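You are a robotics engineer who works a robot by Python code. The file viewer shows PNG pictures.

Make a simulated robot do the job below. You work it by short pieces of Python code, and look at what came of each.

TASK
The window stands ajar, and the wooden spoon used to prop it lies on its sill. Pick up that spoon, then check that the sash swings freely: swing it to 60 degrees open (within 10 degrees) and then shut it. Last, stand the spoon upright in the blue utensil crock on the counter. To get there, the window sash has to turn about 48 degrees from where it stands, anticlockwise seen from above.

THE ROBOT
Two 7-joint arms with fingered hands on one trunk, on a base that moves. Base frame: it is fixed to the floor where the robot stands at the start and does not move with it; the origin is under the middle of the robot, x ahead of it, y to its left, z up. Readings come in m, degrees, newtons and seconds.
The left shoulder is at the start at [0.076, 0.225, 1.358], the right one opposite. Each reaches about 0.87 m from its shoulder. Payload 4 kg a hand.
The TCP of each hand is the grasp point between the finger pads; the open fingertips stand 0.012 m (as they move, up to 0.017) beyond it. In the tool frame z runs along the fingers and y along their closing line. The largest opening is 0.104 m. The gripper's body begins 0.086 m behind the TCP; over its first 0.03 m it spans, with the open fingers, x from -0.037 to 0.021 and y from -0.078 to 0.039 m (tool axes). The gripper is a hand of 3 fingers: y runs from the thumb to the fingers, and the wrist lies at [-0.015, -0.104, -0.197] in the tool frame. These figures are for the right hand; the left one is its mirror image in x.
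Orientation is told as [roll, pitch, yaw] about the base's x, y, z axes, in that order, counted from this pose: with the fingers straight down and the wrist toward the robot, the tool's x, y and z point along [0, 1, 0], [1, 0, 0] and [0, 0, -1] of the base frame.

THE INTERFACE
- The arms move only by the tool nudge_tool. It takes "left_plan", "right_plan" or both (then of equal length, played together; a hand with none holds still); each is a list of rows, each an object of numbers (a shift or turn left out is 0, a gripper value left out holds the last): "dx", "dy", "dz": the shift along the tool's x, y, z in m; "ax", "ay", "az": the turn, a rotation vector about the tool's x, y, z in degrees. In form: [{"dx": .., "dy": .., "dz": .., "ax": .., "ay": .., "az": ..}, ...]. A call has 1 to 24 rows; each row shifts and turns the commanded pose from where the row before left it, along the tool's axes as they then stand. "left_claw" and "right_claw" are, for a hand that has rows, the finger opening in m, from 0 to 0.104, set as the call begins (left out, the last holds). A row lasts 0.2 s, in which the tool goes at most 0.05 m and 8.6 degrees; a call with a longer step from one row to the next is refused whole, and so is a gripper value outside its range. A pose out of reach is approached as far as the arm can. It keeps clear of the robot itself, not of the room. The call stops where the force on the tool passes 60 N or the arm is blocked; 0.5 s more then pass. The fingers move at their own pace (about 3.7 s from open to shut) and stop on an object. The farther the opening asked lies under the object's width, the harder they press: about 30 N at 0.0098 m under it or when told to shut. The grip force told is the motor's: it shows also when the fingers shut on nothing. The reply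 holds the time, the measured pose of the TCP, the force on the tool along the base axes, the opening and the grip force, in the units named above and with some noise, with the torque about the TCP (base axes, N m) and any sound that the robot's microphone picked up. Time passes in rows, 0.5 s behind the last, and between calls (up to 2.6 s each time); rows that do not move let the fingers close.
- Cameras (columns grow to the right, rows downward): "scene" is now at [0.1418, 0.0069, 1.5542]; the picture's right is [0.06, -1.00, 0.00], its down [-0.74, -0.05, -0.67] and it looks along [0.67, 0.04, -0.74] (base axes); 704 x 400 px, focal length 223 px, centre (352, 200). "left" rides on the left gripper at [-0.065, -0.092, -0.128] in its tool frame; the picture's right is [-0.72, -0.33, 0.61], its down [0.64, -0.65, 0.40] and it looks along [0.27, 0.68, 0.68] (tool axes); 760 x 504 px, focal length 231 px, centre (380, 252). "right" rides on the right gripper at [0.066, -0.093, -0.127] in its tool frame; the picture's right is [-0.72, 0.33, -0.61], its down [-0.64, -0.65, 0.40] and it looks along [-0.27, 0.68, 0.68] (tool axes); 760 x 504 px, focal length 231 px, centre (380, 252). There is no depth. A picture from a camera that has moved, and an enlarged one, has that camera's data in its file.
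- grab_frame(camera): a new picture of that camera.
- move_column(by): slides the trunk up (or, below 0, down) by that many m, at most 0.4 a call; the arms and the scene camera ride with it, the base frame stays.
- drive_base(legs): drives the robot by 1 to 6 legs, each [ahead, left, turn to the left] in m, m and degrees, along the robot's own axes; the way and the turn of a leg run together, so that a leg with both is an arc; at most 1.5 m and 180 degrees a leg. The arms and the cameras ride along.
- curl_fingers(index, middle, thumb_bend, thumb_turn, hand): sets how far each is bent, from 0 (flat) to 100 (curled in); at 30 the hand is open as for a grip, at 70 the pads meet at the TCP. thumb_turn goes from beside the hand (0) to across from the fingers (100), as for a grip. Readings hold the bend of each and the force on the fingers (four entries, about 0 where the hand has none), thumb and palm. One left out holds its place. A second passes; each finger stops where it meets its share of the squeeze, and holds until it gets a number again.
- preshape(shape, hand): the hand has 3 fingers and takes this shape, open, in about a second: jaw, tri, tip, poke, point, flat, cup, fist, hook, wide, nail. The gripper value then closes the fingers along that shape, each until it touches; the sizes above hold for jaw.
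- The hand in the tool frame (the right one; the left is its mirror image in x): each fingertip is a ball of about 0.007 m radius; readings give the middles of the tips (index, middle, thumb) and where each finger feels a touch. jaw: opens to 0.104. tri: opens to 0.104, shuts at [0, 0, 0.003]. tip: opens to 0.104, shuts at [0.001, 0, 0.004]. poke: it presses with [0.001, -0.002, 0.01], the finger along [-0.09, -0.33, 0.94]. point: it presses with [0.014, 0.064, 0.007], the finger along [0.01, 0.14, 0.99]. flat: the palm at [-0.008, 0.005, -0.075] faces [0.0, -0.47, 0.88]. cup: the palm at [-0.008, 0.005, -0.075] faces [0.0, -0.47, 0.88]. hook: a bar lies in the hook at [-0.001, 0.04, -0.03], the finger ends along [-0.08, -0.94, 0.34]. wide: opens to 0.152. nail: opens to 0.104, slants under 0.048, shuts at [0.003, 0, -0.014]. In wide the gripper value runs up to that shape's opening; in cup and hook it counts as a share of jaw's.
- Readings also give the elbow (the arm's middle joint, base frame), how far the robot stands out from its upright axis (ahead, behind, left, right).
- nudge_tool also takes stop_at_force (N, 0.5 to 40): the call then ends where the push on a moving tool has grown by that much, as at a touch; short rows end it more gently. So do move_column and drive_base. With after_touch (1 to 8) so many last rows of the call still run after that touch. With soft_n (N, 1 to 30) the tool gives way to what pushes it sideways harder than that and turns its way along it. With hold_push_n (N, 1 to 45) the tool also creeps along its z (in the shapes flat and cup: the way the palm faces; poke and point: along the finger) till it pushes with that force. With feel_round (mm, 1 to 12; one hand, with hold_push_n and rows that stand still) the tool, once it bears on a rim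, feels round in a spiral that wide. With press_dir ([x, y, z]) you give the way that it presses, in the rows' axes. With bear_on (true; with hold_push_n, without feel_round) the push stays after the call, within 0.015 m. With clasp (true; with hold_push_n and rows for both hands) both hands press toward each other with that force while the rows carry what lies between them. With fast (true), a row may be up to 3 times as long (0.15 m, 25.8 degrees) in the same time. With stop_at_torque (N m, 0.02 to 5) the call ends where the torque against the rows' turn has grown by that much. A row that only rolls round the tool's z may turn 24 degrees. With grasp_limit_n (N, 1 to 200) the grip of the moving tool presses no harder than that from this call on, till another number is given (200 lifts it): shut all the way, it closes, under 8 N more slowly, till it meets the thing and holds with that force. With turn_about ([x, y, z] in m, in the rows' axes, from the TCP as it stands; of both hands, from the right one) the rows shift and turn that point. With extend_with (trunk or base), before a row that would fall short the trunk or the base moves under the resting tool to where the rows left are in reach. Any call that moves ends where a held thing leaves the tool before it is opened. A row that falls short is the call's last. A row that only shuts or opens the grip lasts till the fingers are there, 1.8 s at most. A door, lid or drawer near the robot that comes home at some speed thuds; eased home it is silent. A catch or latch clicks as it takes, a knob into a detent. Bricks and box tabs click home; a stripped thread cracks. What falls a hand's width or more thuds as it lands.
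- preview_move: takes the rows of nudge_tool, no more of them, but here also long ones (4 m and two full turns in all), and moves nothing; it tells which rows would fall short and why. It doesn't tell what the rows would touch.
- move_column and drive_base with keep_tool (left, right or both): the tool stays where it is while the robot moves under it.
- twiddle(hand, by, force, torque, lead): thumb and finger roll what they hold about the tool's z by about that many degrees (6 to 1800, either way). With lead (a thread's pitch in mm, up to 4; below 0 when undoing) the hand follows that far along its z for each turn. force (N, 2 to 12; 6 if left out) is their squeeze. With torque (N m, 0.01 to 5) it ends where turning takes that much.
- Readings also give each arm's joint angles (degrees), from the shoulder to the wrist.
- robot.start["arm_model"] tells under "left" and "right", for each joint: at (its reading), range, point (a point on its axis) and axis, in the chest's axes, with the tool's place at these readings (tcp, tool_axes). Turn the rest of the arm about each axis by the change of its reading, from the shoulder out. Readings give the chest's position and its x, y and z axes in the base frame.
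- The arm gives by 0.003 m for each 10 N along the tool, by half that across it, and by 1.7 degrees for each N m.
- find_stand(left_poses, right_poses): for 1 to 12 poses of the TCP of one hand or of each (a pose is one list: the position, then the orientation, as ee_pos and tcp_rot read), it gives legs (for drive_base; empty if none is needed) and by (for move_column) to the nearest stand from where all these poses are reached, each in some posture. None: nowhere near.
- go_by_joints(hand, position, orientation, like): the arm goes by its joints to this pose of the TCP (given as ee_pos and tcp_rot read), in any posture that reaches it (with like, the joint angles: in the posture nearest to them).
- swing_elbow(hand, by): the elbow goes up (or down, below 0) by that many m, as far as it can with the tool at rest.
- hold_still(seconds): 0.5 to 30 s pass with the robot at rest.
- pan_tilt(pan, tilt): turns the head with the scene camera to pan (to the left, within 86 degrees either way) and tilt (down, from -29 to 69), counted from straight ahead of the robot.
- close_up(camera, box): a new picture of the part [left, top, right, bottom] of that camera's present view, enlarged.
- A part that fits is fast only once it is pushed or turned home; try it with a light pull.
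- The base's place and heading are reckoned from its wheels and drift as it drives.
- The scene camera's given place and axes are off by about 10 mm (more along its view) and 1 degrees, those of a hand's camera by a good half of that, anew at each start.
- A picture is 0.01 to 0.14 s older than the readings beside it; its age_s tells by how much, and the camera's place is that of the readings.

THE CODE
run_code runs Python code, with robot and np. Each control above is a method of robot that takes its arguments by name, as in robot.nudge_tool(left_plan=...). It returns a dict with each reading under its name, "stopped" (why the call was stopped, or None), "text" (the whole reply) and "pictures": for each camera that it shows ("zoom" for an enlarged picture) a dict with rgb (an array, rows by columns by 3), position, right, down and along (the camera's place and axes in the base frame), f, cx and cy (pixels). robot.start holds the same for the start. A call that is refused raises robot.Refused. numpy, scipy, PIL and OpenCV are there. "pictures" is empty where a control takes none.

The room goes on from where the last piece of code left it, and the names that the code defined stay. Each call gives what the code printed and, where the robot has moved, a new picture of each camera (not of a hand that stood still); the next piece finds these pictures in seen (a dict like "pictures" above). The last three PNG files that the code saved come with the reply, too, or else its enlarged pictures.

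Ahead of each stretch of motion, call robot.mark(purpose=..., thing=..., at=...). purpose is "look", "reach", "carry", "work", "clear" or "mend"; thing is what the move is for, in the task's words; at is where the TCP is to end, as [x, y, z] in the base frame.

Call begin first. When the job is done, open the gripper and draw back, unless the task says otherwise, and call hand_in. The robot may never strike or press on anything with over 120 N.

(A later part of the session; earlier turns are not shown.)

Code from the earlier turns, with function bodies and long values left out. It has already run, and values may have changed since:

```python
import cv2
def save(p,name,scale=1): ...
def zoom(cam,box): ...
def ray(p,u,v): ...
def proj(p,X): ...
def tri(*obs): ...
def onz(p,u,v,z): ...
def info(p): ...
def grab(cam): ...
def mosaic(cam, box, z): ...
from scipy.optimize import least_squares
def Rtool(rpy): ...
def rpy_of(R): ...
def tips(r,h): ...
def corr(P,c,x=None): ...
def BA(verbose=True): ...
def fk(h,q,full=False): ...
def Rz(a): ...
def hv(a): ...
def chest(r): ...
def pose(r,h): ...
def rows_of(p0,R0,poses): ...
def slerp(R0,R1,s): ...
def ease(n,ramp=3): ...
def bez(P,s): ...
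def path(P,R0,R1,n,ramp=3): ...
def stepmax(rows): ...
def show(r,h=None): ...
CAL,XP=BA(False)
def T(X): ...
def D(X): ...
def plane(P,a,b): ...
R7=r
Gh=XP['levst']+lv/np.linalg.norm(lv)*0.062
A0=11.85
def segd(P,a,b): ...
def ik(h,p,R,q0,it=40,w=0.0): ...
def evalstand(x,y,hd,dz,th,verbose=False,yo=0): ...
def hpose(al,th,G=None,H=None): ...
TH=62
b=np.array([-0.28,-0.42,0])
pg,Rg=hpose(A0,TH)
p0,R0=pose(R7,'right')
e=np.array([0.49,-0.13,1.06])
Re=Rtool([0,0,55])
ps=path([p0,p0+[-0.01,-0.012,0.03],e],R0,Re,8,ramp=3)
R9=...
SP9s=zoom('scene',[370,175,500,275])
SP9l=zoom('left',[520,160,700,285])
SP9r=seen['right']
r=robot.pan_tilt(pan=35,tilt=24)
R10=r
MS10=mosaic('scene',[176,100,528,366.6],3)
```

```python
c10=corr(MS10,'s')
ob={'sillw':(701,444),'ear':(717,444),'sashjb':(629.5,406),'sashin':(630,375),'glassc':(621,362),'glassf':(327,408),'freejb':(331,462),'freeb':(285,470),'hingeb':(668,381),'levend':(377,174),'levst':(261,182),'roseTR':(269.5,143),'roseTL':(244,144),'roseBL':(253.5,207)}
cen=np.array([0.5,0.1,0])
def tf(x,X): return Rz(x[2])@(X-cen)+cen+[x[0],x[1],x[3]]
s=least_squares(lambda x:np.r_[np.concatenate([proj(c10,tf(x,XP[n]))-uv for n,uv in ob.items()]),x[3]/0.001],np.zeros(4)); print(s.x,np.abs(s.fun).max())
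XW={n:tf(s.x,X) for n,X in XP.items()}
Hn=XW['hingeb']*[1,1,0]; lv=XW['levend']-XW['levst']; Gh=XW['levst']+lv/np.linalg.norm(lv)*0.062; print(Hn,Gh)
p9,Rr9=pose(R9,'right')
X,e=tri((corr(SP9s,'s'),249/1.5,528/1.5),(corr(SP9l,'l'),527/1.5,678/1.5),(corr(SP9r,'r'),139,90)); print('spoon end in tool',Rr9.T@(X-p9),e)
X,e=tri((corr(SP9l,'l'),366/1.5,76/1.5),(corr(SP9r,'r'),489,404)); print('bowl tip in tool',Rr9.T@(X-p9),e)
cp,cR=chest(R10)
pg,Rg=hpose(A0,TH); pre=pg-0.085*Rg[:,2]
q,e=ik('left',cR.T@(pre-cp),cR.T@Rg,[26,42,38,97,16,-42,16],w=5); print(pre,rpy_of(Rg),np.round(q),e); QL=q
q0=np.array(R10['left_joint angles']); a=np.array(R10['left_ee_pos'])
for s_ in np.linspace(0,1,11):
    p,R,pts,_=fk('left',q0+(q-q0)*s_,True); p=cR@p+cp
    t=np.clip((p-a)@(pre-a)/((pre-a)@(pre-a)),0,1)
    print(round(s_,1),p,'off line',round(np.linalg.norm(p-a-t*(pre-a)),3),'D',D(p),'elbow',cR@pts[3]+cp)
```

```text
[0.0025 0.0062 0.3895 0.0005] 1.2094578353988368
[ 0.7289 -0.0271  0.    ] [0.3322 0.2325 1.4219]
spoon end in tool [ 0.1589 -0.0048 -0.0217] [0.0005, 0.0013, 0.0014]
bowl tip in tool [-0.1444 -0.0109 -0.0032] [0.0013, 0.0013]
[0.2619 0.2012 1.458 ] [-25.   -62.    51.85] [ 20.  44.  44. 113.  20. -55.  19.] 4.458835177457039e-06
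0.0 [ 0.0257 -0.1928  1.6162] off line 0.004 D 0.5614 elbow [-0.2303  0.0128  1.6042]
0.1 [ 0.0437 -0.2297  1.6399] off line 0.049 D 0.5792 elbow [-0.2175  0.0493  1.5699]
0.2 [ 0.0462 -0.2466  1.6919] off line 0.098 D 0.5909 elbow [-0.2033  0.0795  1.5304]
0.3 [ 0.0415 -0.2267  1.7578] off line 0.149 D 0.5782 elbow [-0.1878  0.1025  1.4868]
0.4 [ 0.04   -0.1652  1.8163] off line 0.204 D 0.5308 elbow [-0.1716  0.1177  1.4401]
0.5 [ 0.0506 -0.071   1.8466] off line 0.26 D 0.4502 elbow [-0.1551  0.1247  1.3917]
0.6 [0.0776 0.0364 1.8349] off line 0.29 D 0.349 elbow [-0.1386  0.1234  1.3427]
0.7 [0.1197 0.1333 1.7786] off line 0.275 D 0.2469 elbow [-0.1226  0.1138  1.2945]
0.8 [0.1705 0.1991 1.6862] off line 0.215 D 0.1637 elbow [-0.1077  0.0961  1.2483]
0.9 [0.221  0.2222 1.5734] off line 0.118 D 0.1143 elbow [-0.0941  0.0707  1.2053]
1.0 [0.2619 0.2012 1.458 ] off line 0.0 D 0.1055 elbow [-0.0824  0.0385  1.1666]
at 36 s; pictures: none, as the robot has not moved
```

```python
for pre0,Rp in [(np.array([0.17,0.12,1.52]),Rg),(np.array([0.15,0.14,1.56]),Rg),(np.array([0.15,0.14,1.6]),Rg),(np.array([0.2,0.08,1.52]),Rg),(np.array([0.19,0.1,1.5]),Rz(-15)@Rg)]:
    q,e=ik('left',cR.T@(pre0-cp),cR.T@Rp,QL,w=5)
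    dv=[];zz=[]
    for s_ in np.linspace(0,1,21):
        p,R,pts,_=fk('left',q0+(q-q0)*s_,True); p=cR@p+cp
        t=np.clip((p-a)@(pre0-a)/((pre0-a)@(pre0-a)),0,1); dv.append(np.linalg.norm(p-a-t*(pre0-a))); zz.append(D(p))
    print(pre0,np.round(q),round(e,4),round(max(dv),3),min(zz),np.linalg.norm(pre0-Gh))
```

```text
[0.17 0.12 1.52] [ 18.  52.  50. 133.  25. -78.  29.] 0.0 0.27 0.2247 0.2204159275841064
[0.15 0.14 1.56] [ 20.  59.  54. 128.  31. -80.  28.] 0.0 0.295 0.2228 0.24661963149649174
[0.15 0.14 1.6 ] [ 25.  66.  52. 123.  33. -82.  29.] 0.0 0.31 0.2228 0.2710594293098956
[0.2  0.08 1.52] [ 25.  50.  39. 135.  16. -82.  31.] 0.0 0.26 0.235 0.22439709110623307
[0.19 0.1  1.5 ] [ 13.  50.  53. 129.  43. -67.  23.] 0.0 0.27 0.2225 0.20945430388327949
at 36 s; pictures: none, as the robot has not moved
```

```python
pre0=np.array([0.18,0.12,1.50])
q,e=ik('left',cR.T@(pre0-cp),cR.T@Rg,QL,w=5); print(np.round(q),e)
robot.mark(purpose="reach", thing="window sash handle", at=[float(v) for v in Gh])
try:
    r=robot.go_by_joints(hand='left',position=[float(v) for v in pre0],orientation=[float(v) for v in rpy_of(Rg)],like=[float(v) for v in q]); R11=r; show(r)
except robot.Refused as ex: print('refused',ex)
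```

```text
[ 17.  48.  48. 134.  22. -75.  28.] 1.737003268813227e-05
stopped: None t 42.1
  left_ee_pos [0.1802, 0.1212, 1.5001]
  left_tcp_rot [-24.4, -61.9, 51.2]
  left_ft_force [0.4, 0.1, -0.1]
  left_moment [0.0, 0.02, -0.02]
  left_width 0.1034
  left_grasp_force 0.0
  left_shape jaw
  left_bend [30.0, 30.0, 30.0, 97.0]
  left_finger forces [0.0, 0.0, 0.0, 0.0, 0.0, 0.1]
  left_fingertips [[-0.0058, 0.0581, 0.003], [0.0113, 0.0587, 0.004], [0.0008, -0.0594, 0.002]]
  left_joint angles [65.5, 145.7, -65.1, 136.0, 3.9, -43.6, 128.5]
  left_elbow [-0.3404, 0.0328, 1.5301]
  right_ee_pos [0.2205, -0.5433, 1.0599]
  right_tcp_rot [-0.2, 0.0, 55.6]
  right_ft_force [-0.6, 0.3, -1.2]
  right_moment [0.01, 0.0, -0.01]
  right_width 0.0044
  right_grasp_force 8.8
  right_shape nail
  right_bend [75.0, 100.0, 50.0, 100.0]
  right_finger forces [7.8, 0.1, 0.1, 0.0, 7.9, 0.0]
  right_fingertips [[0.0034, 0.0082, -0.0132], [-0.0095, -0.0036, -0.059], [0.0015, -0.013, -0.0154]]
  right_touch [[0.0039, 0.0037, -0.013], None, [0.0027, -0.009, -0.0154]]
  right_joint angles [45.3, 67.4, -56.2, 120.1, 69.8, -48.6, 6.1]
  right_elbow [-0.0097, -0.8999, 1.2927]
  trunk travel left (down, up) [-0.773, 0.167]
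  robot x, y, heading [-0.2703, -0.4135, 0.4]
  stands out [0.533, 0.344, 0.576, 0.554]
  chest position [-0.2683, -0.4156, 1.3569]
  chest axes [[1.0, 0.0079, -0.0014], [-0.0079, 1.0, -0.0004], [0.0014, 0.0004, 1.0]]
  head pan, tilt [34.9, 24.0]
at 42 s; pictures: scene, left
```

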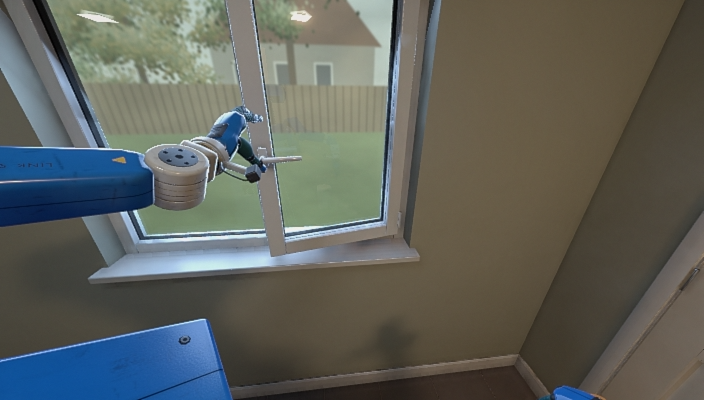

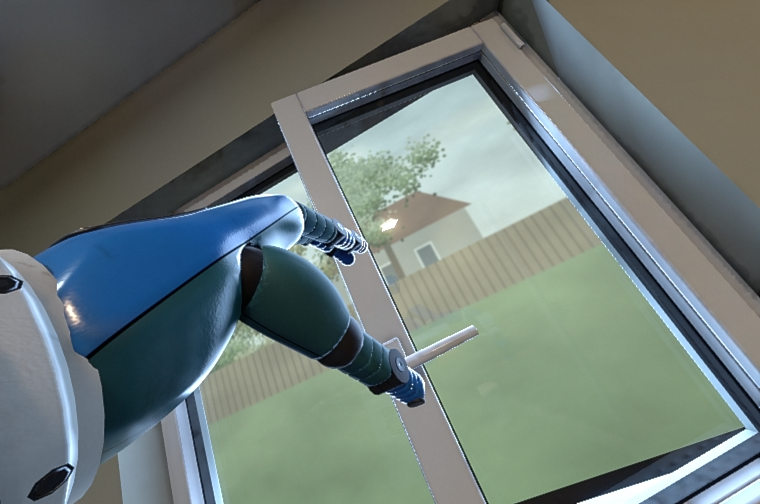

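```python
p0,R0=pose(R11,'left')
ps=[(pg-0.06*Rg[:,2],Rg),(pg,Rg)]+[hpose(a_,TH) for a_ in (20,28,36,44,50,56,61,56,50,44,36,28,20,12,5,-1)]
print(robot.preview_move(left_plan=rows_of(p0,R0,ps))['text'])
Rf11=grab('right'); save(Rf11,'rf.png')
Zr4=zoom('right',[280,220,470,346]); save(Zr4,'zr3.png',1.5)
Zl11=zoom('left',[330,290,520,416]); save(Zl11,'zl11.png',1.5)
for n in ['levend','levst','roseTR']: print(n,1.5*proj(corr(Zl11,'l'),XW[n]))
```

```text
left hand would fall short: row 6, 7, 12, 18 (row 6: joint 3, 6 at its end (1 is at the shoulder); short by 0.012 m and 2.0 degrees; another posture of the arm reaches the last pose; with extend_with the robot looks for a place from which the rows are in reach)
left fingertips at the last pose, as now bent (base frame): [[0.425, 0.326, 1.473], [0.422, 0.342, 1.47], [0.38, 0.296, 1.369]]
levend [870.6176 223.8462]
levst [417.6388 450.7961]
roseTR [398.4689 274.3228]
at 42 s; pictures: scene, rf.png, zr3.png, zl11.png
```

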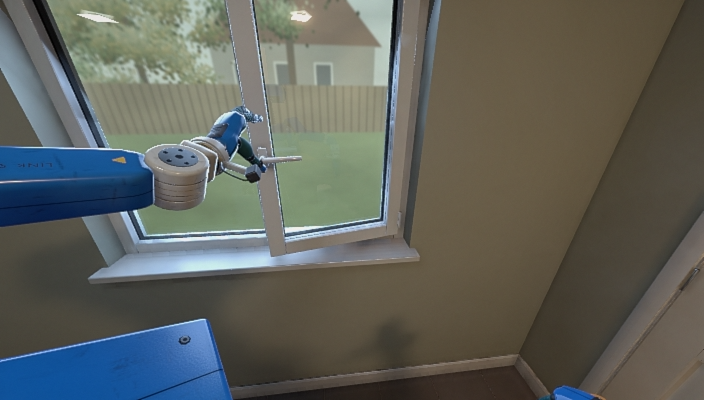

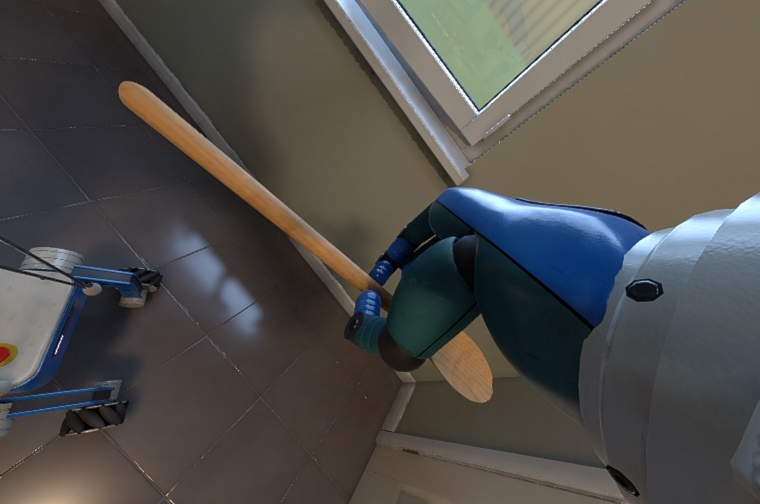

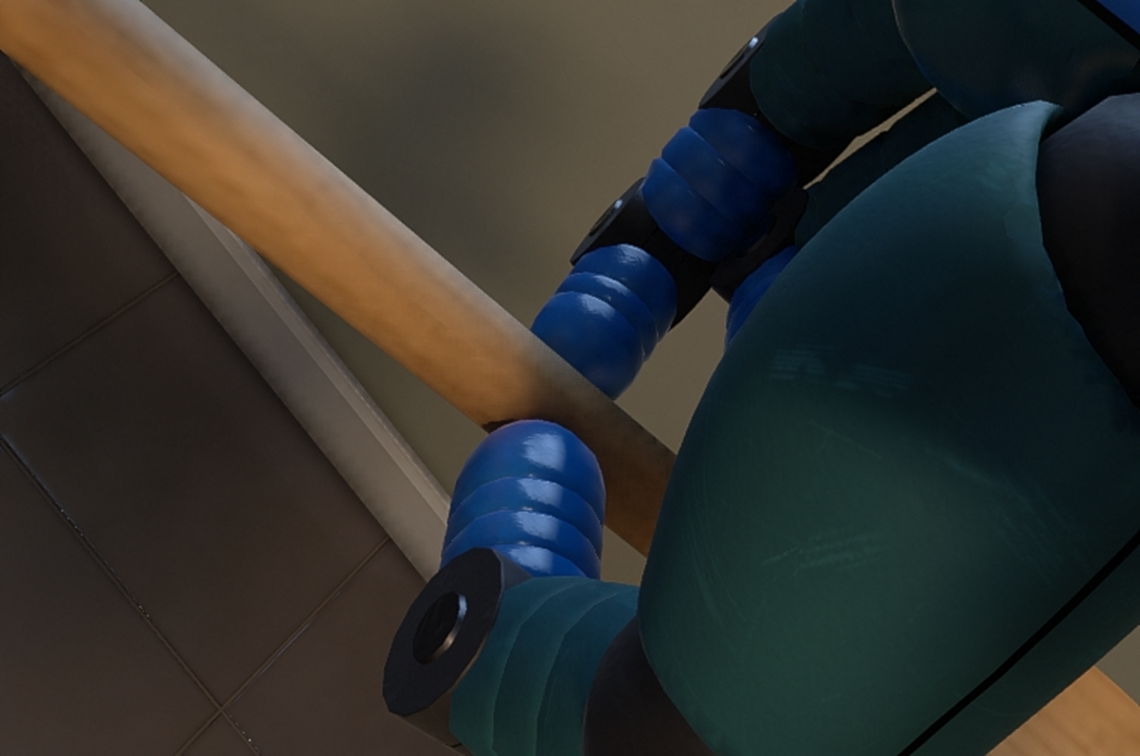

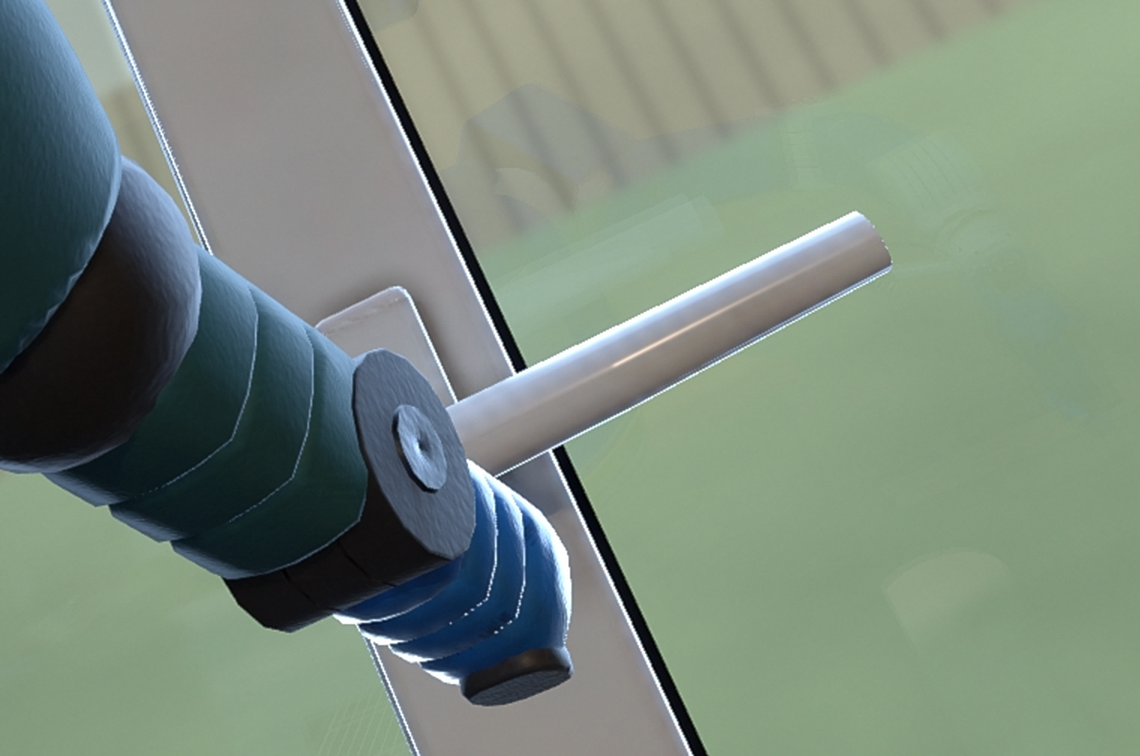

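```python
cl11=corr(Zl11,'l')
X,e=tri((cl11,875/1.5,238/1.5),(c10,377,174)); print('levend',X,e,XW['levend'])
o,d=ray(cl11,875/1.5,238/1.5); Y=o+d*((XW['levend']-o)@d); print('shift by left cam',Y-XW['levend'])
cp,cR=chest(R11); q0=np.array(R11['left_joint angles']); a=np.array(R11['left_ee_pos'])
for back in (0.07,0.1):
  pre=pg-back*Rg[:,2]
  for seed in ([20,44,44,113,20,-55,19],[30,60,25,113,20,-55,40],[45,75,0,113,10,-50,60],[60,85,-25,113,5,-45,80],[30,25,30,113,0,-55,15],[80,85,-50,113,5,-45,100]):
    q,e=ik('left',cR.T@(pre-cp),cR.T@Rg,seed)
    dv=[];zz=[];z2=[]
    for s_ in np.linspace(0,1,21):
        p,R,pts,_=fk('left',q0+(q-q0)*s_,True); p=cR@p+cp
        t=np.clip((p-a)@(pre-a)/((pre-a)@(pre-a)),0,1); dv.append(np.linalg.norm(p-a-t*(pre-a))); zz.append(D(p)); z2.append(p[2])
    print(pre,np.round(q),round(e,4),'dev',round(max(dv),3),'minD',min(zz),'minz',round(min(z2),3),'elbow',cR@pts[3]+cp)
```

```text
levend [0.3865 0.205  1.4179] [0.0013, 0.0013] [0.3794 0.1985 1.4216]
shift by left cam [-0.0009  0.0002 -0.0031]
[0.2743 0.2067 1.4516] [ 21.  44.  43. 111.  20. -53.  19.] 0.0 dev 0.263 minD 0.0935 minz 1.452 elbow [-0.0778  0.0369  1.1662]
[0.2743 0.2067 1.4516] [ 11.  54.  38. 111.  18. -48.  36.] 0.0 dev 0.243 minD 0.0936 minz 1.452 elbow [-0.1317  0.0773  1.1952]
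[0.2743 0.2067 1.4516] [ -2.  68.  35. 110.  13. -43.  59.] 0.0001 dev 0.221 minD 0.0936 minz 1.452 elbow [-0.1892  0.113   1.2555]
[0.2743 0.2067 1.4516] [ 32. 129. -49. 112. -14. -43. 149.] 0.0 dev 0.015 minD 0.0935 minz 1.452 elbow [-0.2294  0.0716  1.5406]
[0.2743 0.2067 1.4516] [ 25.  39.  45. 111.  20. -55.  11.] 0.0 dev 0.274 minD 0.0935 minz 1.452 elbow [-0.0515  0.0153  1.1594]
[0.2743 0.2067 1.4516] [ 55. 125. -66. 113. -12. -42. 138.] 0.0 dev 0.012 minD 0.0935 minz 1.452 elbow [-0.2398  0.0895  1.5081]
[0.2495 0.1957 1.4644] [ 19.  44.  45. 116.  21. -57.  19.] 0.0 dev 0.264 minD 0.1175 minz 1.464 elbow [-0.0862  0.0416  1.167 ]
[0.2495 0.1957 1.4644] [  9.  55.  41. 115.  20. -52.  36.] 0.0 dev 0.245 minD 0.1176 minz 1.464 elbow [-0.1431  0.0803  1.196 ]
[0.2495 0.1957 1.4644] [ -5.  67.  40. 115.  17. -47.  56.] 0.0001 dev 0.227 minD 0.1176 minz 1.464 elbow [-0.2015  0.1121  1.2522]
[0.2495 0.1957 1.4644] [ 38. 134. -54. 117. -13. -43. 150.] 0.0 dev 0.009 minD 0.1175 minz 1.464 elbow [-0.254  0.058  1.553]
[0.2495 0.1957 1.4644] [ 25.  39.  47. 116.  21. -60.  11.] 0.0 dev 0.276 minD 0.1176 minz 1.464 elbow [-0.0553  0.0181  1.1597]
[0.2495 0.1957 1.4644] [ 58. 130. -68. 117. -11. -41. 138.] 0.0 dev 0.008 minD 0.1175 minz 1.464 elbow [-0.2653  0.0783  1.5177]
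at 42 s; pictures: none, as the robot has not moved
```

```python
def ikfix(h,p,R,q0,j,val):
    idx=[i for i in range(7) if i!=j]
    def f(x):
        q=np.zeros(7);q[idx]=x;q[j]=val
        pp,RR=fk(h,q); return np.r_[p-pp,0.3*cv2.Rodrigues(R@RR.T)[0].ravel()]
    s=least_squares(f,np.array(q0,float)[idx],method='lm'); q=np.zeros(7);q[idx]=s.x;q[j]=val
    return q,np.linalg.norm(s.fun)
def jpath(q,pre):
    dv=[];zz=[];z2=[]
    for s_ in np.linspace(0,1,21):
        p,R,pts,_=fk('left',q0+(q-q0)*s_,True); p=cR@p+cp
        t=np.clip((p-a)@(pre-a)/((pre-a)@(pre-a)),0,1); dv.append(np.linalg.norm(p-a-t*(pre-a))); zz.append(D(p)); z2.append(p[2])
    return 'dev',round(float(max(dv)),3),'minD',min(zz),'minz',round(float(min(z2)),3),'elbow',cR@pts[3]+cp
for back,th in ((0.06,62),(0.045,62),(0.075,50)):
  Rp=hpose(A0,th)[1]; pre=pg-back*Rg[:,2]; print(back,th)
  q=np.array([21,44,43,111,20,-53,19.])
  for q2 in (45,55,65,72,78,82,86):
    q,e=ikfix('left',cR.T@(pre-cp),cR.T@Rp,q,1,q2); print(np.round(q),round(e,4),*jpath(q,pre))
```

```text
0.06 62
[ 20.  45.  41. 109.  19. -51.  21.] 0.0 dev 0.259 minD 0.0855 minz 1.447 elbow [-0.0835  0.0425  1.1696]
[ 11.  55.  36. 109.  17. -47.  37.] 0.0 dev 0.24 minD 0.0855 minz 1.447 elbow [-0.1314  0.0789  1.1981]
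[  2.  65.  34. 108.  14. -43.  54.] 0.0 dev 0.225 minD 0.0855 minz 1.447 elbow [-0.1717  0.1057  1.239 ]
[ -5.  72.  33. 108.  10. -42.  66.] 0.0 dev 0.214 minD 0.0855 minz 1.447 elbow [-0.195   0.1185  1.2733]
[-11.  78.  33. 108.   7. -40.  77.] 0.0 dev 0.205 minD 0.0855 minz 1.447 elbow [-0.2115  0.1256  1.3058]
[-16.  82.  34. 107.   5. -40.  84.] 0.0 dev 0.199 minD 0.0855 minz 1.447 elbow [-0.2205  0.1282  1.3289]
[-22.  86.  36. 107.   3. -39.  92.] 0.0 dev 0.195 minD 0.0855 minz 1.447 elbow [-0.228   0.129   1.3531]
0.045 62
[ 20.  45.  40. 107.  18. -48.  21.] 0.0 dev 0.258 minD 0.0735 minz 1.441 elbow [-0.08    0.0417  1.1707]
[ 12.  55.  35. 106.  16. -44.  38.] 0.0 dev 0.239 minD 0.0735 minz 1.441 elbow [-0.1258  0.0781  1.199 ]
[  4.  65.  31. 106.  12. -42.  55.] 0.0 dev 0.222 minD 0.0735 minz 1.441 elbow [-0.1641  0.105   1.2392]
[ -2.  72.  30. 105.   9. -40.  67.] 0.0 dev 0.209 minD 0.0735 minz 1.441 elbow [-0.1859  0.118   1.2726]
[ -8.  78.  29. 105.   6. -39.  77.] 0.0 dev 0.199 minD 0.0735 minz 1.441 elbow [-0.2013  0.1254  1.304 ]
[-12.  82.  29. 105.   3. -39.  85.] 0.0 dev 0.192 minD 0.0735 minz 1.441 elbow [-0.2096  0.1282  1.326 ]
[-17.  86.  31. 105.   1. -39.  92.] 0.0 dev 0.186 minD 0.0735 minz 1.441 elbow [-0.2164  0.1295  1.3489]
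0.075 50
[ 29.  45.  44. 110.  20. -71.  18.] 0.0 dev 0.248 minD 0.0975 minz 1.454 elbow [-0.042   0.0368  1.1923]
[ 19.  55.  39. 109.  24. -66.  31.] 0.0 dev 0.224 minD 0.0975 minz 1.454 elbow [-0.0959  0.076   1.2118]
[ 10.  65.  37. 108.  27. -60.  44.] 0.0 dev 0.206 minD 0.0975 minz 1.454 elbow [-0.1444  0.1048  1.246 ]
[  2.  72.  36. 108.  29. -56.  53.] 0.0 dev 0.197 minD 0.0975 minz 1.454 elbow [-0.1744  0.1185  1.2771]
[ -6.  78.  37. 108.  29. -52.  61.] 0.0 dev 0.19 minD 0.0975 minz 1.454 elbow [-0.197   0.126   1.3079]
[-12.  82.  39. 107.  29. -50.  67.] 0.0 dev 0.187 minD 0.0975 minz 1.454 elbow [-0.2104  0.1287  1.3305]
[-19.  86.  42. 107.  28. -47.  73.] 0.0 dev 0.185 minD 0.0975 minz 1.454 elbow [-0.2224  0.1294  1.3549]
at 42 s; pictures: none, as the robot has not moved
```

```python
for back,th in ((0.06,62),(0.045,62),(0.03,62),(0.015,62),(0,62)):
  Rp=hpose(A0,th)[1]; pre=pg-back*Rg[:,2]; print(back,th)
  q=np.array([-17,86,31,105,1,-39,92.])
  for q2 in (86,92,97,101,104,106):
    q,e=ikfix('left',cR.T@(pre-cp),cR.T@Rp,q,1,q2); print(np.round(q),round(e,4),*jpath(q,pre))
```

```text
0.06 62
[-22.  86.  36. 107.   3. -39.  92.] 0.0 dev 0.195 minD 0.0855 minz 1.447 elbow [-0.228   0.129   1.3531]
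[-35.  92.  42. 106.  -2. -39. 104.] 0.0 dev 0.193 minD 0.0855 minz 1.447 elbow [-0.236   0.1267  1.3921]
[-55.  97.  56. 105.  -6. -40. 115.] 0.0 dev 0.202 minD 0.0855 minz 1.434 elbow [-0.2392  0.1202  1.4306]
[-97. 101.  90. 104. -12. -42. 129.] 0.0061 dev 0.237 minD 0.082 minz 1.399 elbow [-0.2304  0.1083  1.4759]
[-97. 104.  90. 101. -11. -44. 129.] 0.0219 dev 0.233 minD 0.073 minz 1.406 elbow [-0.2137  0.1089  1.4739]
[-97. 106.  90. 100. -11. -45. 128.] 0.0324 dev 0.231 minD 0.0673 minz 1.411 elbow [-0.2025  0.1088  1.4724]
0.045 62
[-17.  86.  31. 105.   1. -39.  92.] 0.0 dev 0.186 minD 0.0735 minz 1.441 elbow [-0.2164  0.1295  1.3489]
[-27.  92.  35. 104.  -3. -39. 103.] 0.0 dev 0.18 minD 0.0735 minz 1.441 elbow [-0.2237  0.1281  1.3849]
[-41.  97.  43. 103.  -6. -39. 114.] 0.0 dev 0.182 minD 0.0735 minz 1.44 elbow [-0.2267  0.1236  1.4175]
[-67. 101.  63. 102. -10. -40. 124.] 0.0 dev 0.202 minD 0.0735 minz 1.424 elbow [-0.2263  0.1159  1.4504]
[-98. 104.  90. 100. -13. -42. 131.] 0.0095 dev 0.232 minD 0.0679 minz 1.402 elbow [-0.2136  0.1088  1.4741]
[-98. 106.  90.  99. -13. -43. 131.] 0.0201 dev 0.229 minD 0.0618 minz 1.407 elbow [-0.2025  0.1088  1.4723]
0.03 62
[-12.  86.  25. 102.  -1. -38.  93.] 0.0 dev 0.178 minD 0.0615 minz 1.435 elbow [-0.205   0.1296  1.3458]
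[-20.  92.  27. 102.  -4. -38. 104.] 0.0 dev 0.168 minD 0.0615 minz 1.435 elbow [-0.2115  0.129   1.3796]
[-30.  97.  32. 101.  -7. -38. 113.] 0.0 dev 0.165 minD 0.0615 minz 1.435 elbow [-0.2142  0.1255  1.4089]
[-45. 101.  43. 100.  -9. -39. 121.] 0.0 dev 0.171 minD 0.0615 minz 1.434 elbow [-0.2144  0.1203  1.4342]
[-74. 104.  67.  99. -13. -40. 129.] 0.0 dev 0.199 minD 0.0615 minz 1.419 elbow [-0.2124  0.1133  1.4592]
[-99. 106.  90.  97. -15. -41. 133.] 0.0074 dev 0.227 minD 0.057 minz 1.403 elbow [-0.2026  0.1088  1.4723]
0.015 62
[ -7.  86.  20.  99.  -2. -37.  94.] 0.0 dev 0.169 minD 0.0495 minz 1.428 elbow [-0.1937  0.1294  1.3436]
[-13.  92.  20.  99.  -5. -37. 105.] 0.0 dev 0.156 minD 0.0495 minz 1.428 elbow [-0.1995  0.1293  1.3759]
[-20.  97.  22.  99.  -8. -38. 113.] 0.0 dev 0.149 minD 0.0495 minz 1.428 elbow [-0.2019  0.1265  1.4031]
[-29. 101.  27.  98. -10. -38. 120.] 0.0 dev 0.147 minD 0.0495 minz 1.428 elbow [-0.202   0.1224  1.4253]
[-42. 104.  37.  97. -12. -39. 126.] 0.0 dev 0.154 minD 0.0495 minz 1.428 elbow [-0.201   0.1179  1.4427]
[-61. 106.  54.  96. -13. -39. 130.] 0.0 dev 0.174 minD 0.0495 minz 1.425 elbow [-0.1994  0.1137  1.4563]
0 62
[ -3.  86.  15.  97.  -4. -35.  95.] 0.0 dev 0.16 minD 0.0375 minz 1.422 elbow [-0.1824  0.129   1.3423]
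[ -7.  92.  13.  96.  -7. -36. 106.] 0.0 dev 0.145 minD 0.0375 minz 1.422 elbow [-0.1876  0.1291  1.3735]
[-11.  97.  12.  96.  -9. -37. 115.] 0.0 dev 0.133 minD 0.0375 minz 1.422 elbow [-0.1895  0.1268  1.3995]
[-15. 101.  13.  96. -11. -37. 121.] 0.0 dev 0.125 minD 0.0375 minz 1.422 elbow [-0.1894  0.1233  1.4201]
[-20. 104.  15.  95. -12. -38. 126.] 0.0 dev 0.121 minD 0.0375 minz 1.422 elbow [-0.1885  0.1197  1.4355]
[-26. 106.  19.  95. -13. -38. 129.] 0.0 dev 0.122 minD 0.0375 minz 1.422 elbow [-0.1874  0.1168  1.4457]
at 42 s; pictures: none, as the robot has not moved
```

```python
for pre,Rp in ((np.array([0.30,0.13,1.46]),Rg),(np.array([0.32,0.10,1.46]),Rg),(np.array([0.30,0.14,1.46]),Rz(20)@Rg),(np.array([0.29,0.15,1.45]),Rz(30)@Rg),(np.array([0.31,0.13,1.43]),Rz(25)@Rg)):
  print(pre,D(pre))
  q=np.array([21,44,43,111,20,-53,19.])
  for q2 in (35,50,65,80,92,100):
    q,e=ikfix('left',cR.T@(pre-cp),cR.T@Rp,q,1,q2); print(np.round(q),round(e,4),*jpath(q,pre))
```

```text
[0.3  0.13 1.46] 0.138
[ 29.  35.  35. 119.   7. -61.  20.] 0.0 dev 0.278 minD 0.138 minz 1.46 elbow [-0.0269 -0.0076  1.1559]
[ 19.  50.  29. 118.   7. -59.  40.] 0.0 dev 0.234 minD 0.138 minz 1.46 elbow [-0.0857  0.0567  1.1872]
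[ 11.  65.  24. 117.   6. -57.  59.] 0.0 dev 0.194 minD 0.138 minz 1.46 elbow [-0.1368  0.1019  1.2424]
[  0.  80.  23. 117.   5. -55.  79.] 0.0 dev 0.158 minD 0.138 minz 1.46 elbow [-0.1767  0.126   1.314 ]
[-12.  92.  26. 116.   3. -54.  95.] 0.0 dev 0.137 minD 0.138 minz 1.46 elbow [-0.1988  0.1291  1.3791]
[-32. 100.  40. 115.   2. -54. 107.] 0.0 dev 0.136 minD 0.138 minz 1.459 elbow [-0.2082  0.1221  1.427 ]
[0.32 0.1  1.46] 0.1493
[ 30.  35.  29. 119.   1. -62.  25.] 0.0 dev 0.253 minD 0.1492 minz 1.46 elbow [-0.0191 -0.0112  1.1591]
[ 23.  50.  22. 118.   2. -61.  44.] 0.0 dev 0.204 minD 0.1492 minz 1.46 elbow [-0.0684  0.0524  1.1929]
[ 17.  65.  17. 118.   2. -61.  62.] 0.0 dev 0.161 minD 0.1492 minz 1.46 elbow [-0.1121  0.0979  1.2476]
[ 10.  80.  12. 118.   3. -60.  80.] 0.0 dev 0.122 minD 0.1492 minz 1.46 elbow [-0.1472  0.123   1.3165]
[  5.  92.  10. 117.   3. -60.  94.] 0.0 dev 0.094 minD 0.1492 minz 1.46 elbow [-0.1674  0.1277  1.3773]
[ -1. 100.  11. 117.   3. -59. 103.] 0.0 dev 0.08 minD 0.1492 minz 1.46 elbow [-0.1766  0.1231  1.4188]
[0.3  0.14 1.46] 0.1302
[ 33.  35.  23. 117. -25. -68.  34.] 0.0 dev 0.273 minD 0.1301 minz 1.46 elbow [-0.007  -0.0158  1.1657]
[ 27.  50.  16. 116. -20. -75.  50.] 0.0 dev 0.222 minD 0.1301 minz 1.46 elbow [-0.0484  0.0471  1.2014]
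[ 23.  65.   9. 116. -14. -79.  65.] 0.0 dev 0.171 minD 0.1301 minz 1.46 elbow [-0.0858  0.0925  1.2563]
[ 21.  80.   1. 116.  -7. -82.  80.] 0.0 dev 0.123 minD 0.1301 minz 1.46 elbow [-0.1166  0.118   1.3243]
[ 23.  92.  -9. 116.  -1. -82.  92.] 0.0 dev 0.084 minD 0.1301 minz 1.46 elbow [-0.1349  0.1231  1.3845]
[ 32. 100. -22. 116.   3. -82. 100.] 0.0 dev 0.054 minD 0.1301 minz 1.46 elbow [-0.1435  0.1187  1.4269]
[0.29 0.15 1.45] 0.1285
[ 33.  35.  19. 114. -37. -73.  40.] 0.0 dev 0.269 minD 0.1284 minz 1.45 elbow [-0.0042 -0.0181  1.1663]
[ 29.  50.  11. 114. -30. -82.  53.] 0.0 dev 0.217 minD 0.1284 minz 1.45 elbow [-0.0399  0.044   1.2046]
[ 27.  65.   2. 114. -22. -88.  67.] 0.0 dev 0.164 minD 0.1284 minz 1.45 elbow [-0.0719  0.0888  1.2612]
[ 28.  80.  -9. 114. -12. -93.  81.] 0.0 dev 0.112 minD 0.1284 minz 1.45 elbow [-0.0981  0.1137  1.331 ]
[ 37.  92. -25. 115.  -3. -94.  94.] 0.0 dev 0.067 minD 0.1284 minz 1.45 elbow [-0.1135  0.1179  1.3945]
[ 64. 100. -59. 116.   3. -94. 104.] 0.0 dev 0.032 minD 0.1284 minz 1.45 elbow [-0.1208  0.1104  1.4481]
[0.31 0.13 1.43] 0.1319
[ 30.  35.  17. 115. -35. -71.  43.] 0.0 dev 0.259 minD 0.1318 minz 1.43 elbow [-0.0154 -0.0166  1.1575]
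[ 27.  50.   8. 115. -29. -79.  57.] 0.0 dev 0.205 minD 0.1318 minz 1.43 elbow [-0.0472  0.0446  1.1987]
[ 26.  65.  -1. 114. -21. -85.  71.] 0.0 dev 0.152 minD 0.1318 minz 1.43 elbow [-0.0748  0.0887  1.2577]
[ 29.  80. -13. 115. -12. -90.  85.] 0.0 dev 0.099 minD 0.1318 minz 1.43 elbow [-0.0963  0.113   1.3298]
[ 40.  92. -32. 115.  -3. -91.  98.] 0.0 dev 0.054 minD 0.1318 minz 1.43 elbow [-0.1079  0.1164  1.3965]
[ 89. 100. -90. 117.   3. -91. 112.] 0.0022 dev 0.036 minD 0.1303 minz 1.43 elbow [-0.1145  0.1033  1.4694]
at 42 s; pictures: none, as the robot has not moved
```

```python
pre=np.array([0.315,0.113,1.455]); Rp=Rz(5)@Rg
q,e=ikfix('left',cR.T@(pre-cp),cR.T@Rp,[17,65,17,118,2,-61,62],1,64); print(np.round(q),e,*jpath(q,pre))
robot.mark(purpose="reach", thing="window sash handle", at=[float(v) for v in Gh])
try:
    r=robot.go_by_joints(hand='left',position=[float(v) for v in pre],orientation=[float(v) for v in rpy_of(Rp)],like=[float(v) for v in q]); R12=r; show(r,'left'); print(r['right_width'])
except robot.Refused as ex: print('refused',ex)
p0,R0=pose(r,'left')
ps=[(pg-0.05*Rg[:,2],Rg),(pg,Rg)]+[hpose(a_,TH) for a_ in (20,28,36,44,50,56,61,56,50,44,36,28,20,12,5,-1)]
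print(robot.preview_move(left_plan=rows_of(p0,R0,ps))['text'])
```

```text
[ 17.  64.  16. 118.  -3. -65.  63.] 1.6653345369377348e-16 dev 0.171 minD 0.1421 minz 1.455 elbow [-0.1079  0.095   1.2434]
stopped: None t 45.1
  left_ee_pos [0.3156, 0.1127, 1.4542]
  left_tcp_rot [-25.1, -61.7, 57.0]
  left_ft_force [-0.5, 0.5, 0.6]
  left_moment [-0.04, 0.03, 0.01]
  left_width 0.1034
  left_grasp_force 0.2
  left_shape jaw
  left_bend [30.0, 30.0, 30.0, 97.0]
  left_finger forces [0.0, 0.0, 0.0, 0.1, 0.0, 0.0]
  left_fingertips [[-0.0058, 0.0581, 0.003], [0.0113, 0.0587, 0.004], [0.0008, -0.0594, 0.002]]
  left_joint angles [-7.6, 107.4, 12.7, 116.7, 4.0, -64.6, 111.0]
  left_elbow [-0.1772, 0.1109, 1.456]
  trunk travel left (down, up) [-0.773, 0.167]
  robot x, y, heading [-0.2703, -0.4135, 0.4]
  stands out [0.621, 0.344, 0.606, 0.554]
  chest position [-0.2668, -0.415, 1.3569]
  chest axes [[1.0, 0.0079, -0.0021], [-0.0079, 1.0, -0.0007], [0.0021, 0.0008, 1.0]]
  head pan, tilt [34.9, 24.0]
0.0044
every row is in reach
left fingertips at the last pose, as now bent (base frame): [[0.425, 0.326, 1.475], [0.422, 0.343, 1.472], [0.38, 0.298, 1.37]]
at 45 s; pictures: scene, left
```

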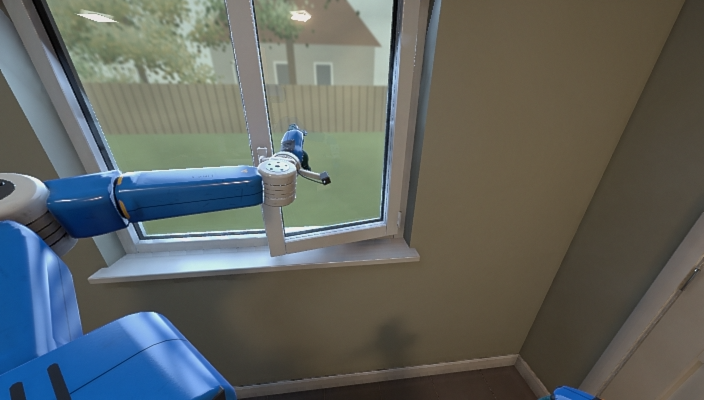

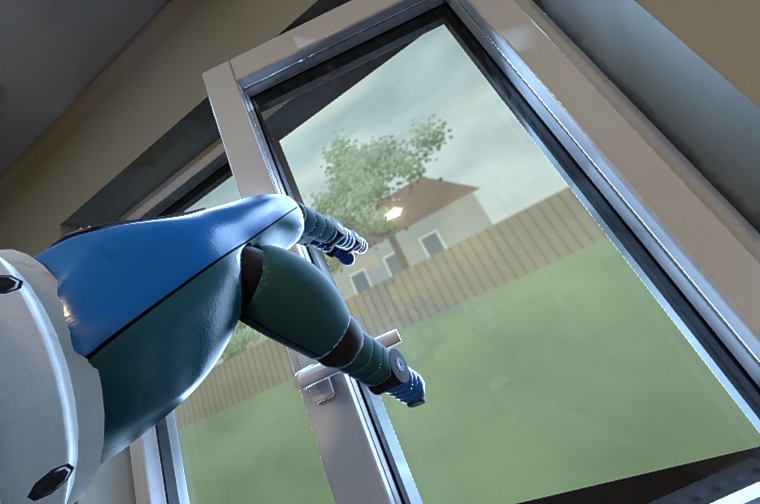

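```python
robot.mark(purpose="reach", thing="window sash handle", at=[float(v) for v in Gh])
r=robot.swing_elbow(hand='left',by=-0.28); R13=r; show(r,'left'); print(r['right_width'])
Zl13=zoom('left',[260,290,450,416]); save(Zl13,'zl13.png',1.5)
for n in ['levend','levst','roseBL']: print(n,1.5*proj(corr(Zl13,'l'),XW[n]))
Zh=zoom('scene',[350,190,467.3,256.7]); save(Zh,'zh.png',1.5)
Zh2=zoom('right',[430,80,556.7,164]); save(Zh2,'zh2.png',1.5)
```

```text
stopped: None t 47.3
  left_ee_pos [0.3143, 0.1124, 1.4553]
  left_tcp_rot [-25.1, -61.9, 56.9]
  left_ft_force [-0.1, -0.1, -0.1]
  left_moment [0.0, 0.01, 0.01]
  left_width 0.1034
  left_grasp_force 0.1
  left_shape jaw
  left_bend [30.0, 30.0, 30.0, 97.0]
  left_finger forces [0.1, 0.0, 0.1, 0.1, 0.0, 0.0]
  left_fingertips [[-0.0058, 0.0581, 0.003], [0.0113, 0.0587, 0.004], [0.0008, -0.0594, 0.002]]
  left_joint angles [25.1, 44.8, 23.6, 119.1, -4.5, -64.0, 39.9]
  left_elbow [-0.0528, 0.0313, 1.1769]
  trunk travel left (down, up) [-0.773, 0.167]
  robot x, y, heading [-0.2703, -0.4135, 0.4]
  stands out [0.62, 0.344, 0.57, 0.555]
  chest position [-0.2673, -0.4171, 1.3573]
  chest axes [[1.0, 0.0079, -0.0024], [-0.0079, 1.0, -0.0002], [0.0024, 0.0002, 1.0]]
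  head pan, tilt [34.9, 24.0]
0.0046
levend [833.0755 252.0152]
levst [250.0181 524.6426]
roseBL [339.3063 672.0456]
at 47 s; pictures: scene, zl13.png, zh.png, zh2.png
```

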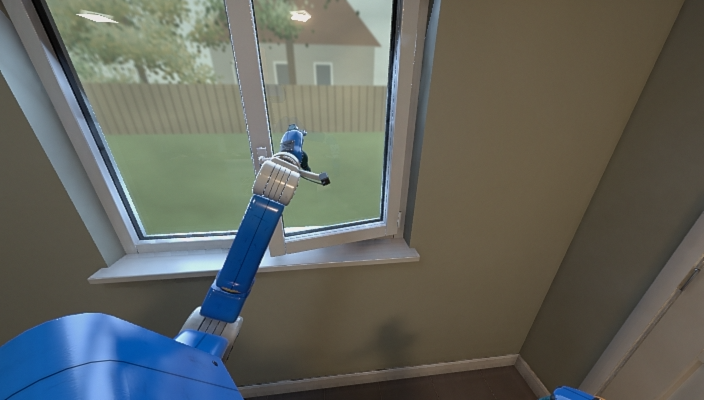

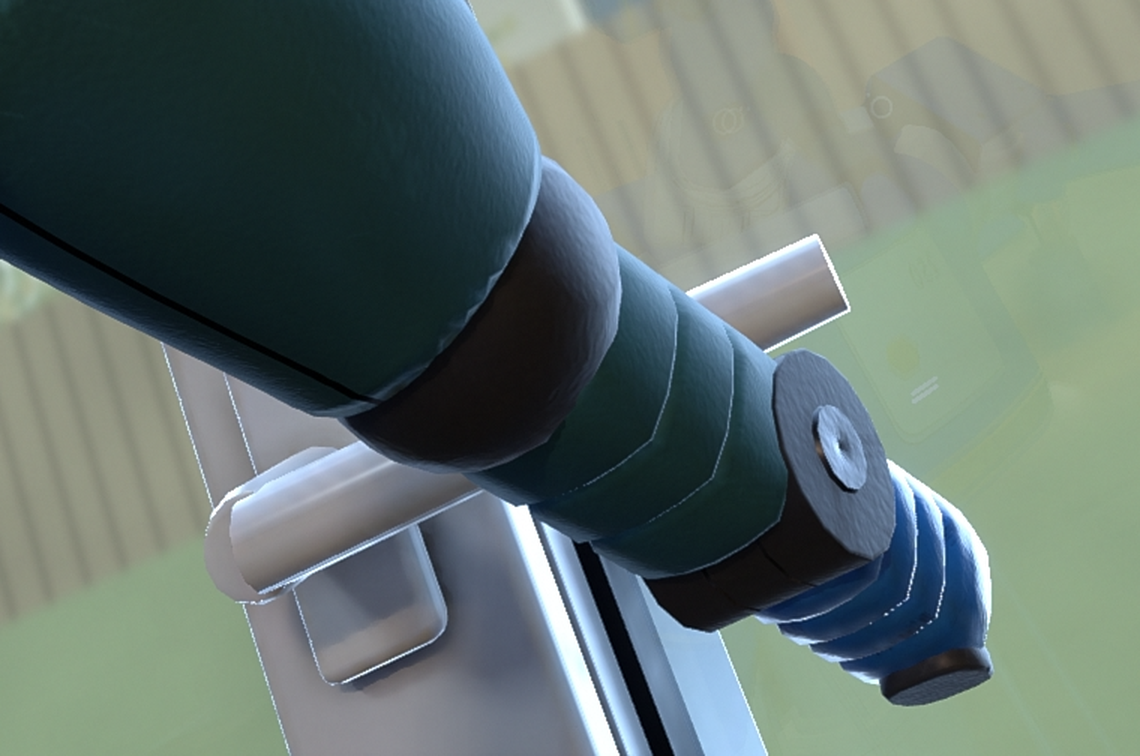

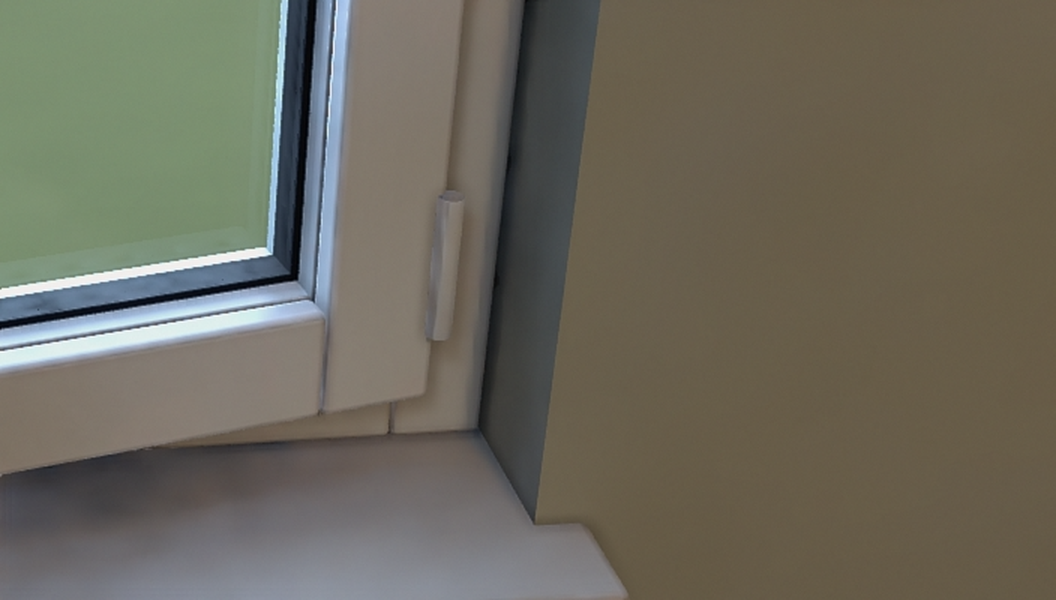

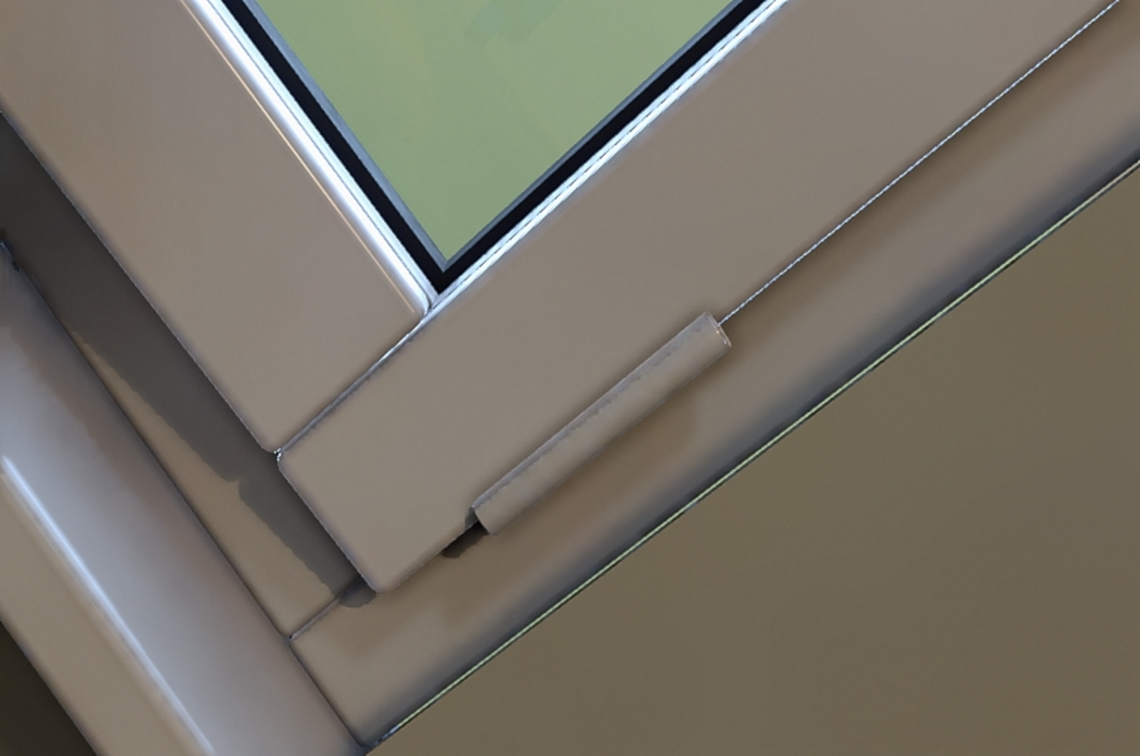

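```python
cl13=corr(Zl13,'l')
X,e=tri((cl11,875/1.5,238/1.5),(cl13,833/1.5,272/1.5)); print('levend',X,e,XW['levend'],D(X)-D(XW['levend']))
Gh=Gh+np.array([0,0,-0.003])
PSI=-22
pg,Rg=hpose(A0,TH); pg=pg+0.003*Rg[:,2]
p0,R0=pose(R13,'left')
ps=path([p0,pg-0.07*Rg[:,2],pg],R0,Rg,10,ramp=3); print(stepmax(rows_of(p0,R0,ps)))
print(robot.preview_move(left_plan=rows_of(p0,R0,ps+[hpose(a_,TH) for a_ in (24,36,48,55,61,55,48,36,24,12,5,-1)]))['text'])
robot.mark(purpose="reach", thing="window sash handle", at=[float(v) for v in pg])
r=robot.nudge_tool(left_plan=rows_of(p0,R0,ps),left_claw=0.04); R14=r; show(r,'left'); print(pg,r['right_width'])
Zl14=zoom('left',[260,210,500,369]); save(Zl14,'zl14.png',1.5)
Zs14=zoom('scene',[220,125,337.3,191.7]); save(Zs14,'zs14.png',1.5)
```

```text
levend [0.3771 0.1978 1.4186] [0.0001, 0.0001] [0.3794 0.1985 1.4216] 0.0020000000000000018
(np.float64(0.020661800126279196), np.float64(0.36980787989876834))
every row is in reach
left fingertips at the last pose, as now bent (base frame): [[0.426, 0.327, 1.47], [0.422, 0.344, 1.467], [0.38, 0.298, 1.366]]
stopped: None t 49.8
  left_ee_pos [0.3359, 0.2347, 1.4179]
  left_tcp_rot [-21.5, -61.9, 51.5]
  left_ft_force [-0.8, -1.3, -0.1]
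  left_moment [0.05, 0.01, -0.02]
  left_width 0.0401
  left_grasp_force 0.0
  left_shape jaw
  left_bend [54.0, 55.0, 54.0, 100.0]
  left_finger forces [0.1, 0.0, 0.0, 0.1, 0.1, 0.0]
  left_fingertips [[-0.006, 0.0271, 0.0042], [0.011, 0.0266, 0.004], [-0.0003, -0.0282, 0.0032]]
  left_joint angles [19.6, 50.1, 31.1, 98.9, 9.3, -41.6, 32.9]
  left_elbow [-0.086, 0.0568, 1.1894]
  left joints allow a turn about the tool's z of [50.0, -220.0]
  trunk travel left (down, up) [-0.773, 0.167]
  robot x, y, heading [-0.2703, -0.4135, 0.4]
  stands out [0.638, 0.344, 0.681, 0.554]
  chest position [-0.2667, -0.4153, 1.3572]
  chest axes [[1.0, 0.0079, -0.0023], [-0.0079, 1.0, -0.0008], [0.0023, 0.0008, 1.0]]
  head pan, tilt [34.9, 24.0]
[0.3346 0.2337 1.4175] 0.0046
at 50 s; pictures: scene, left, zl14.png, zs14.png
```

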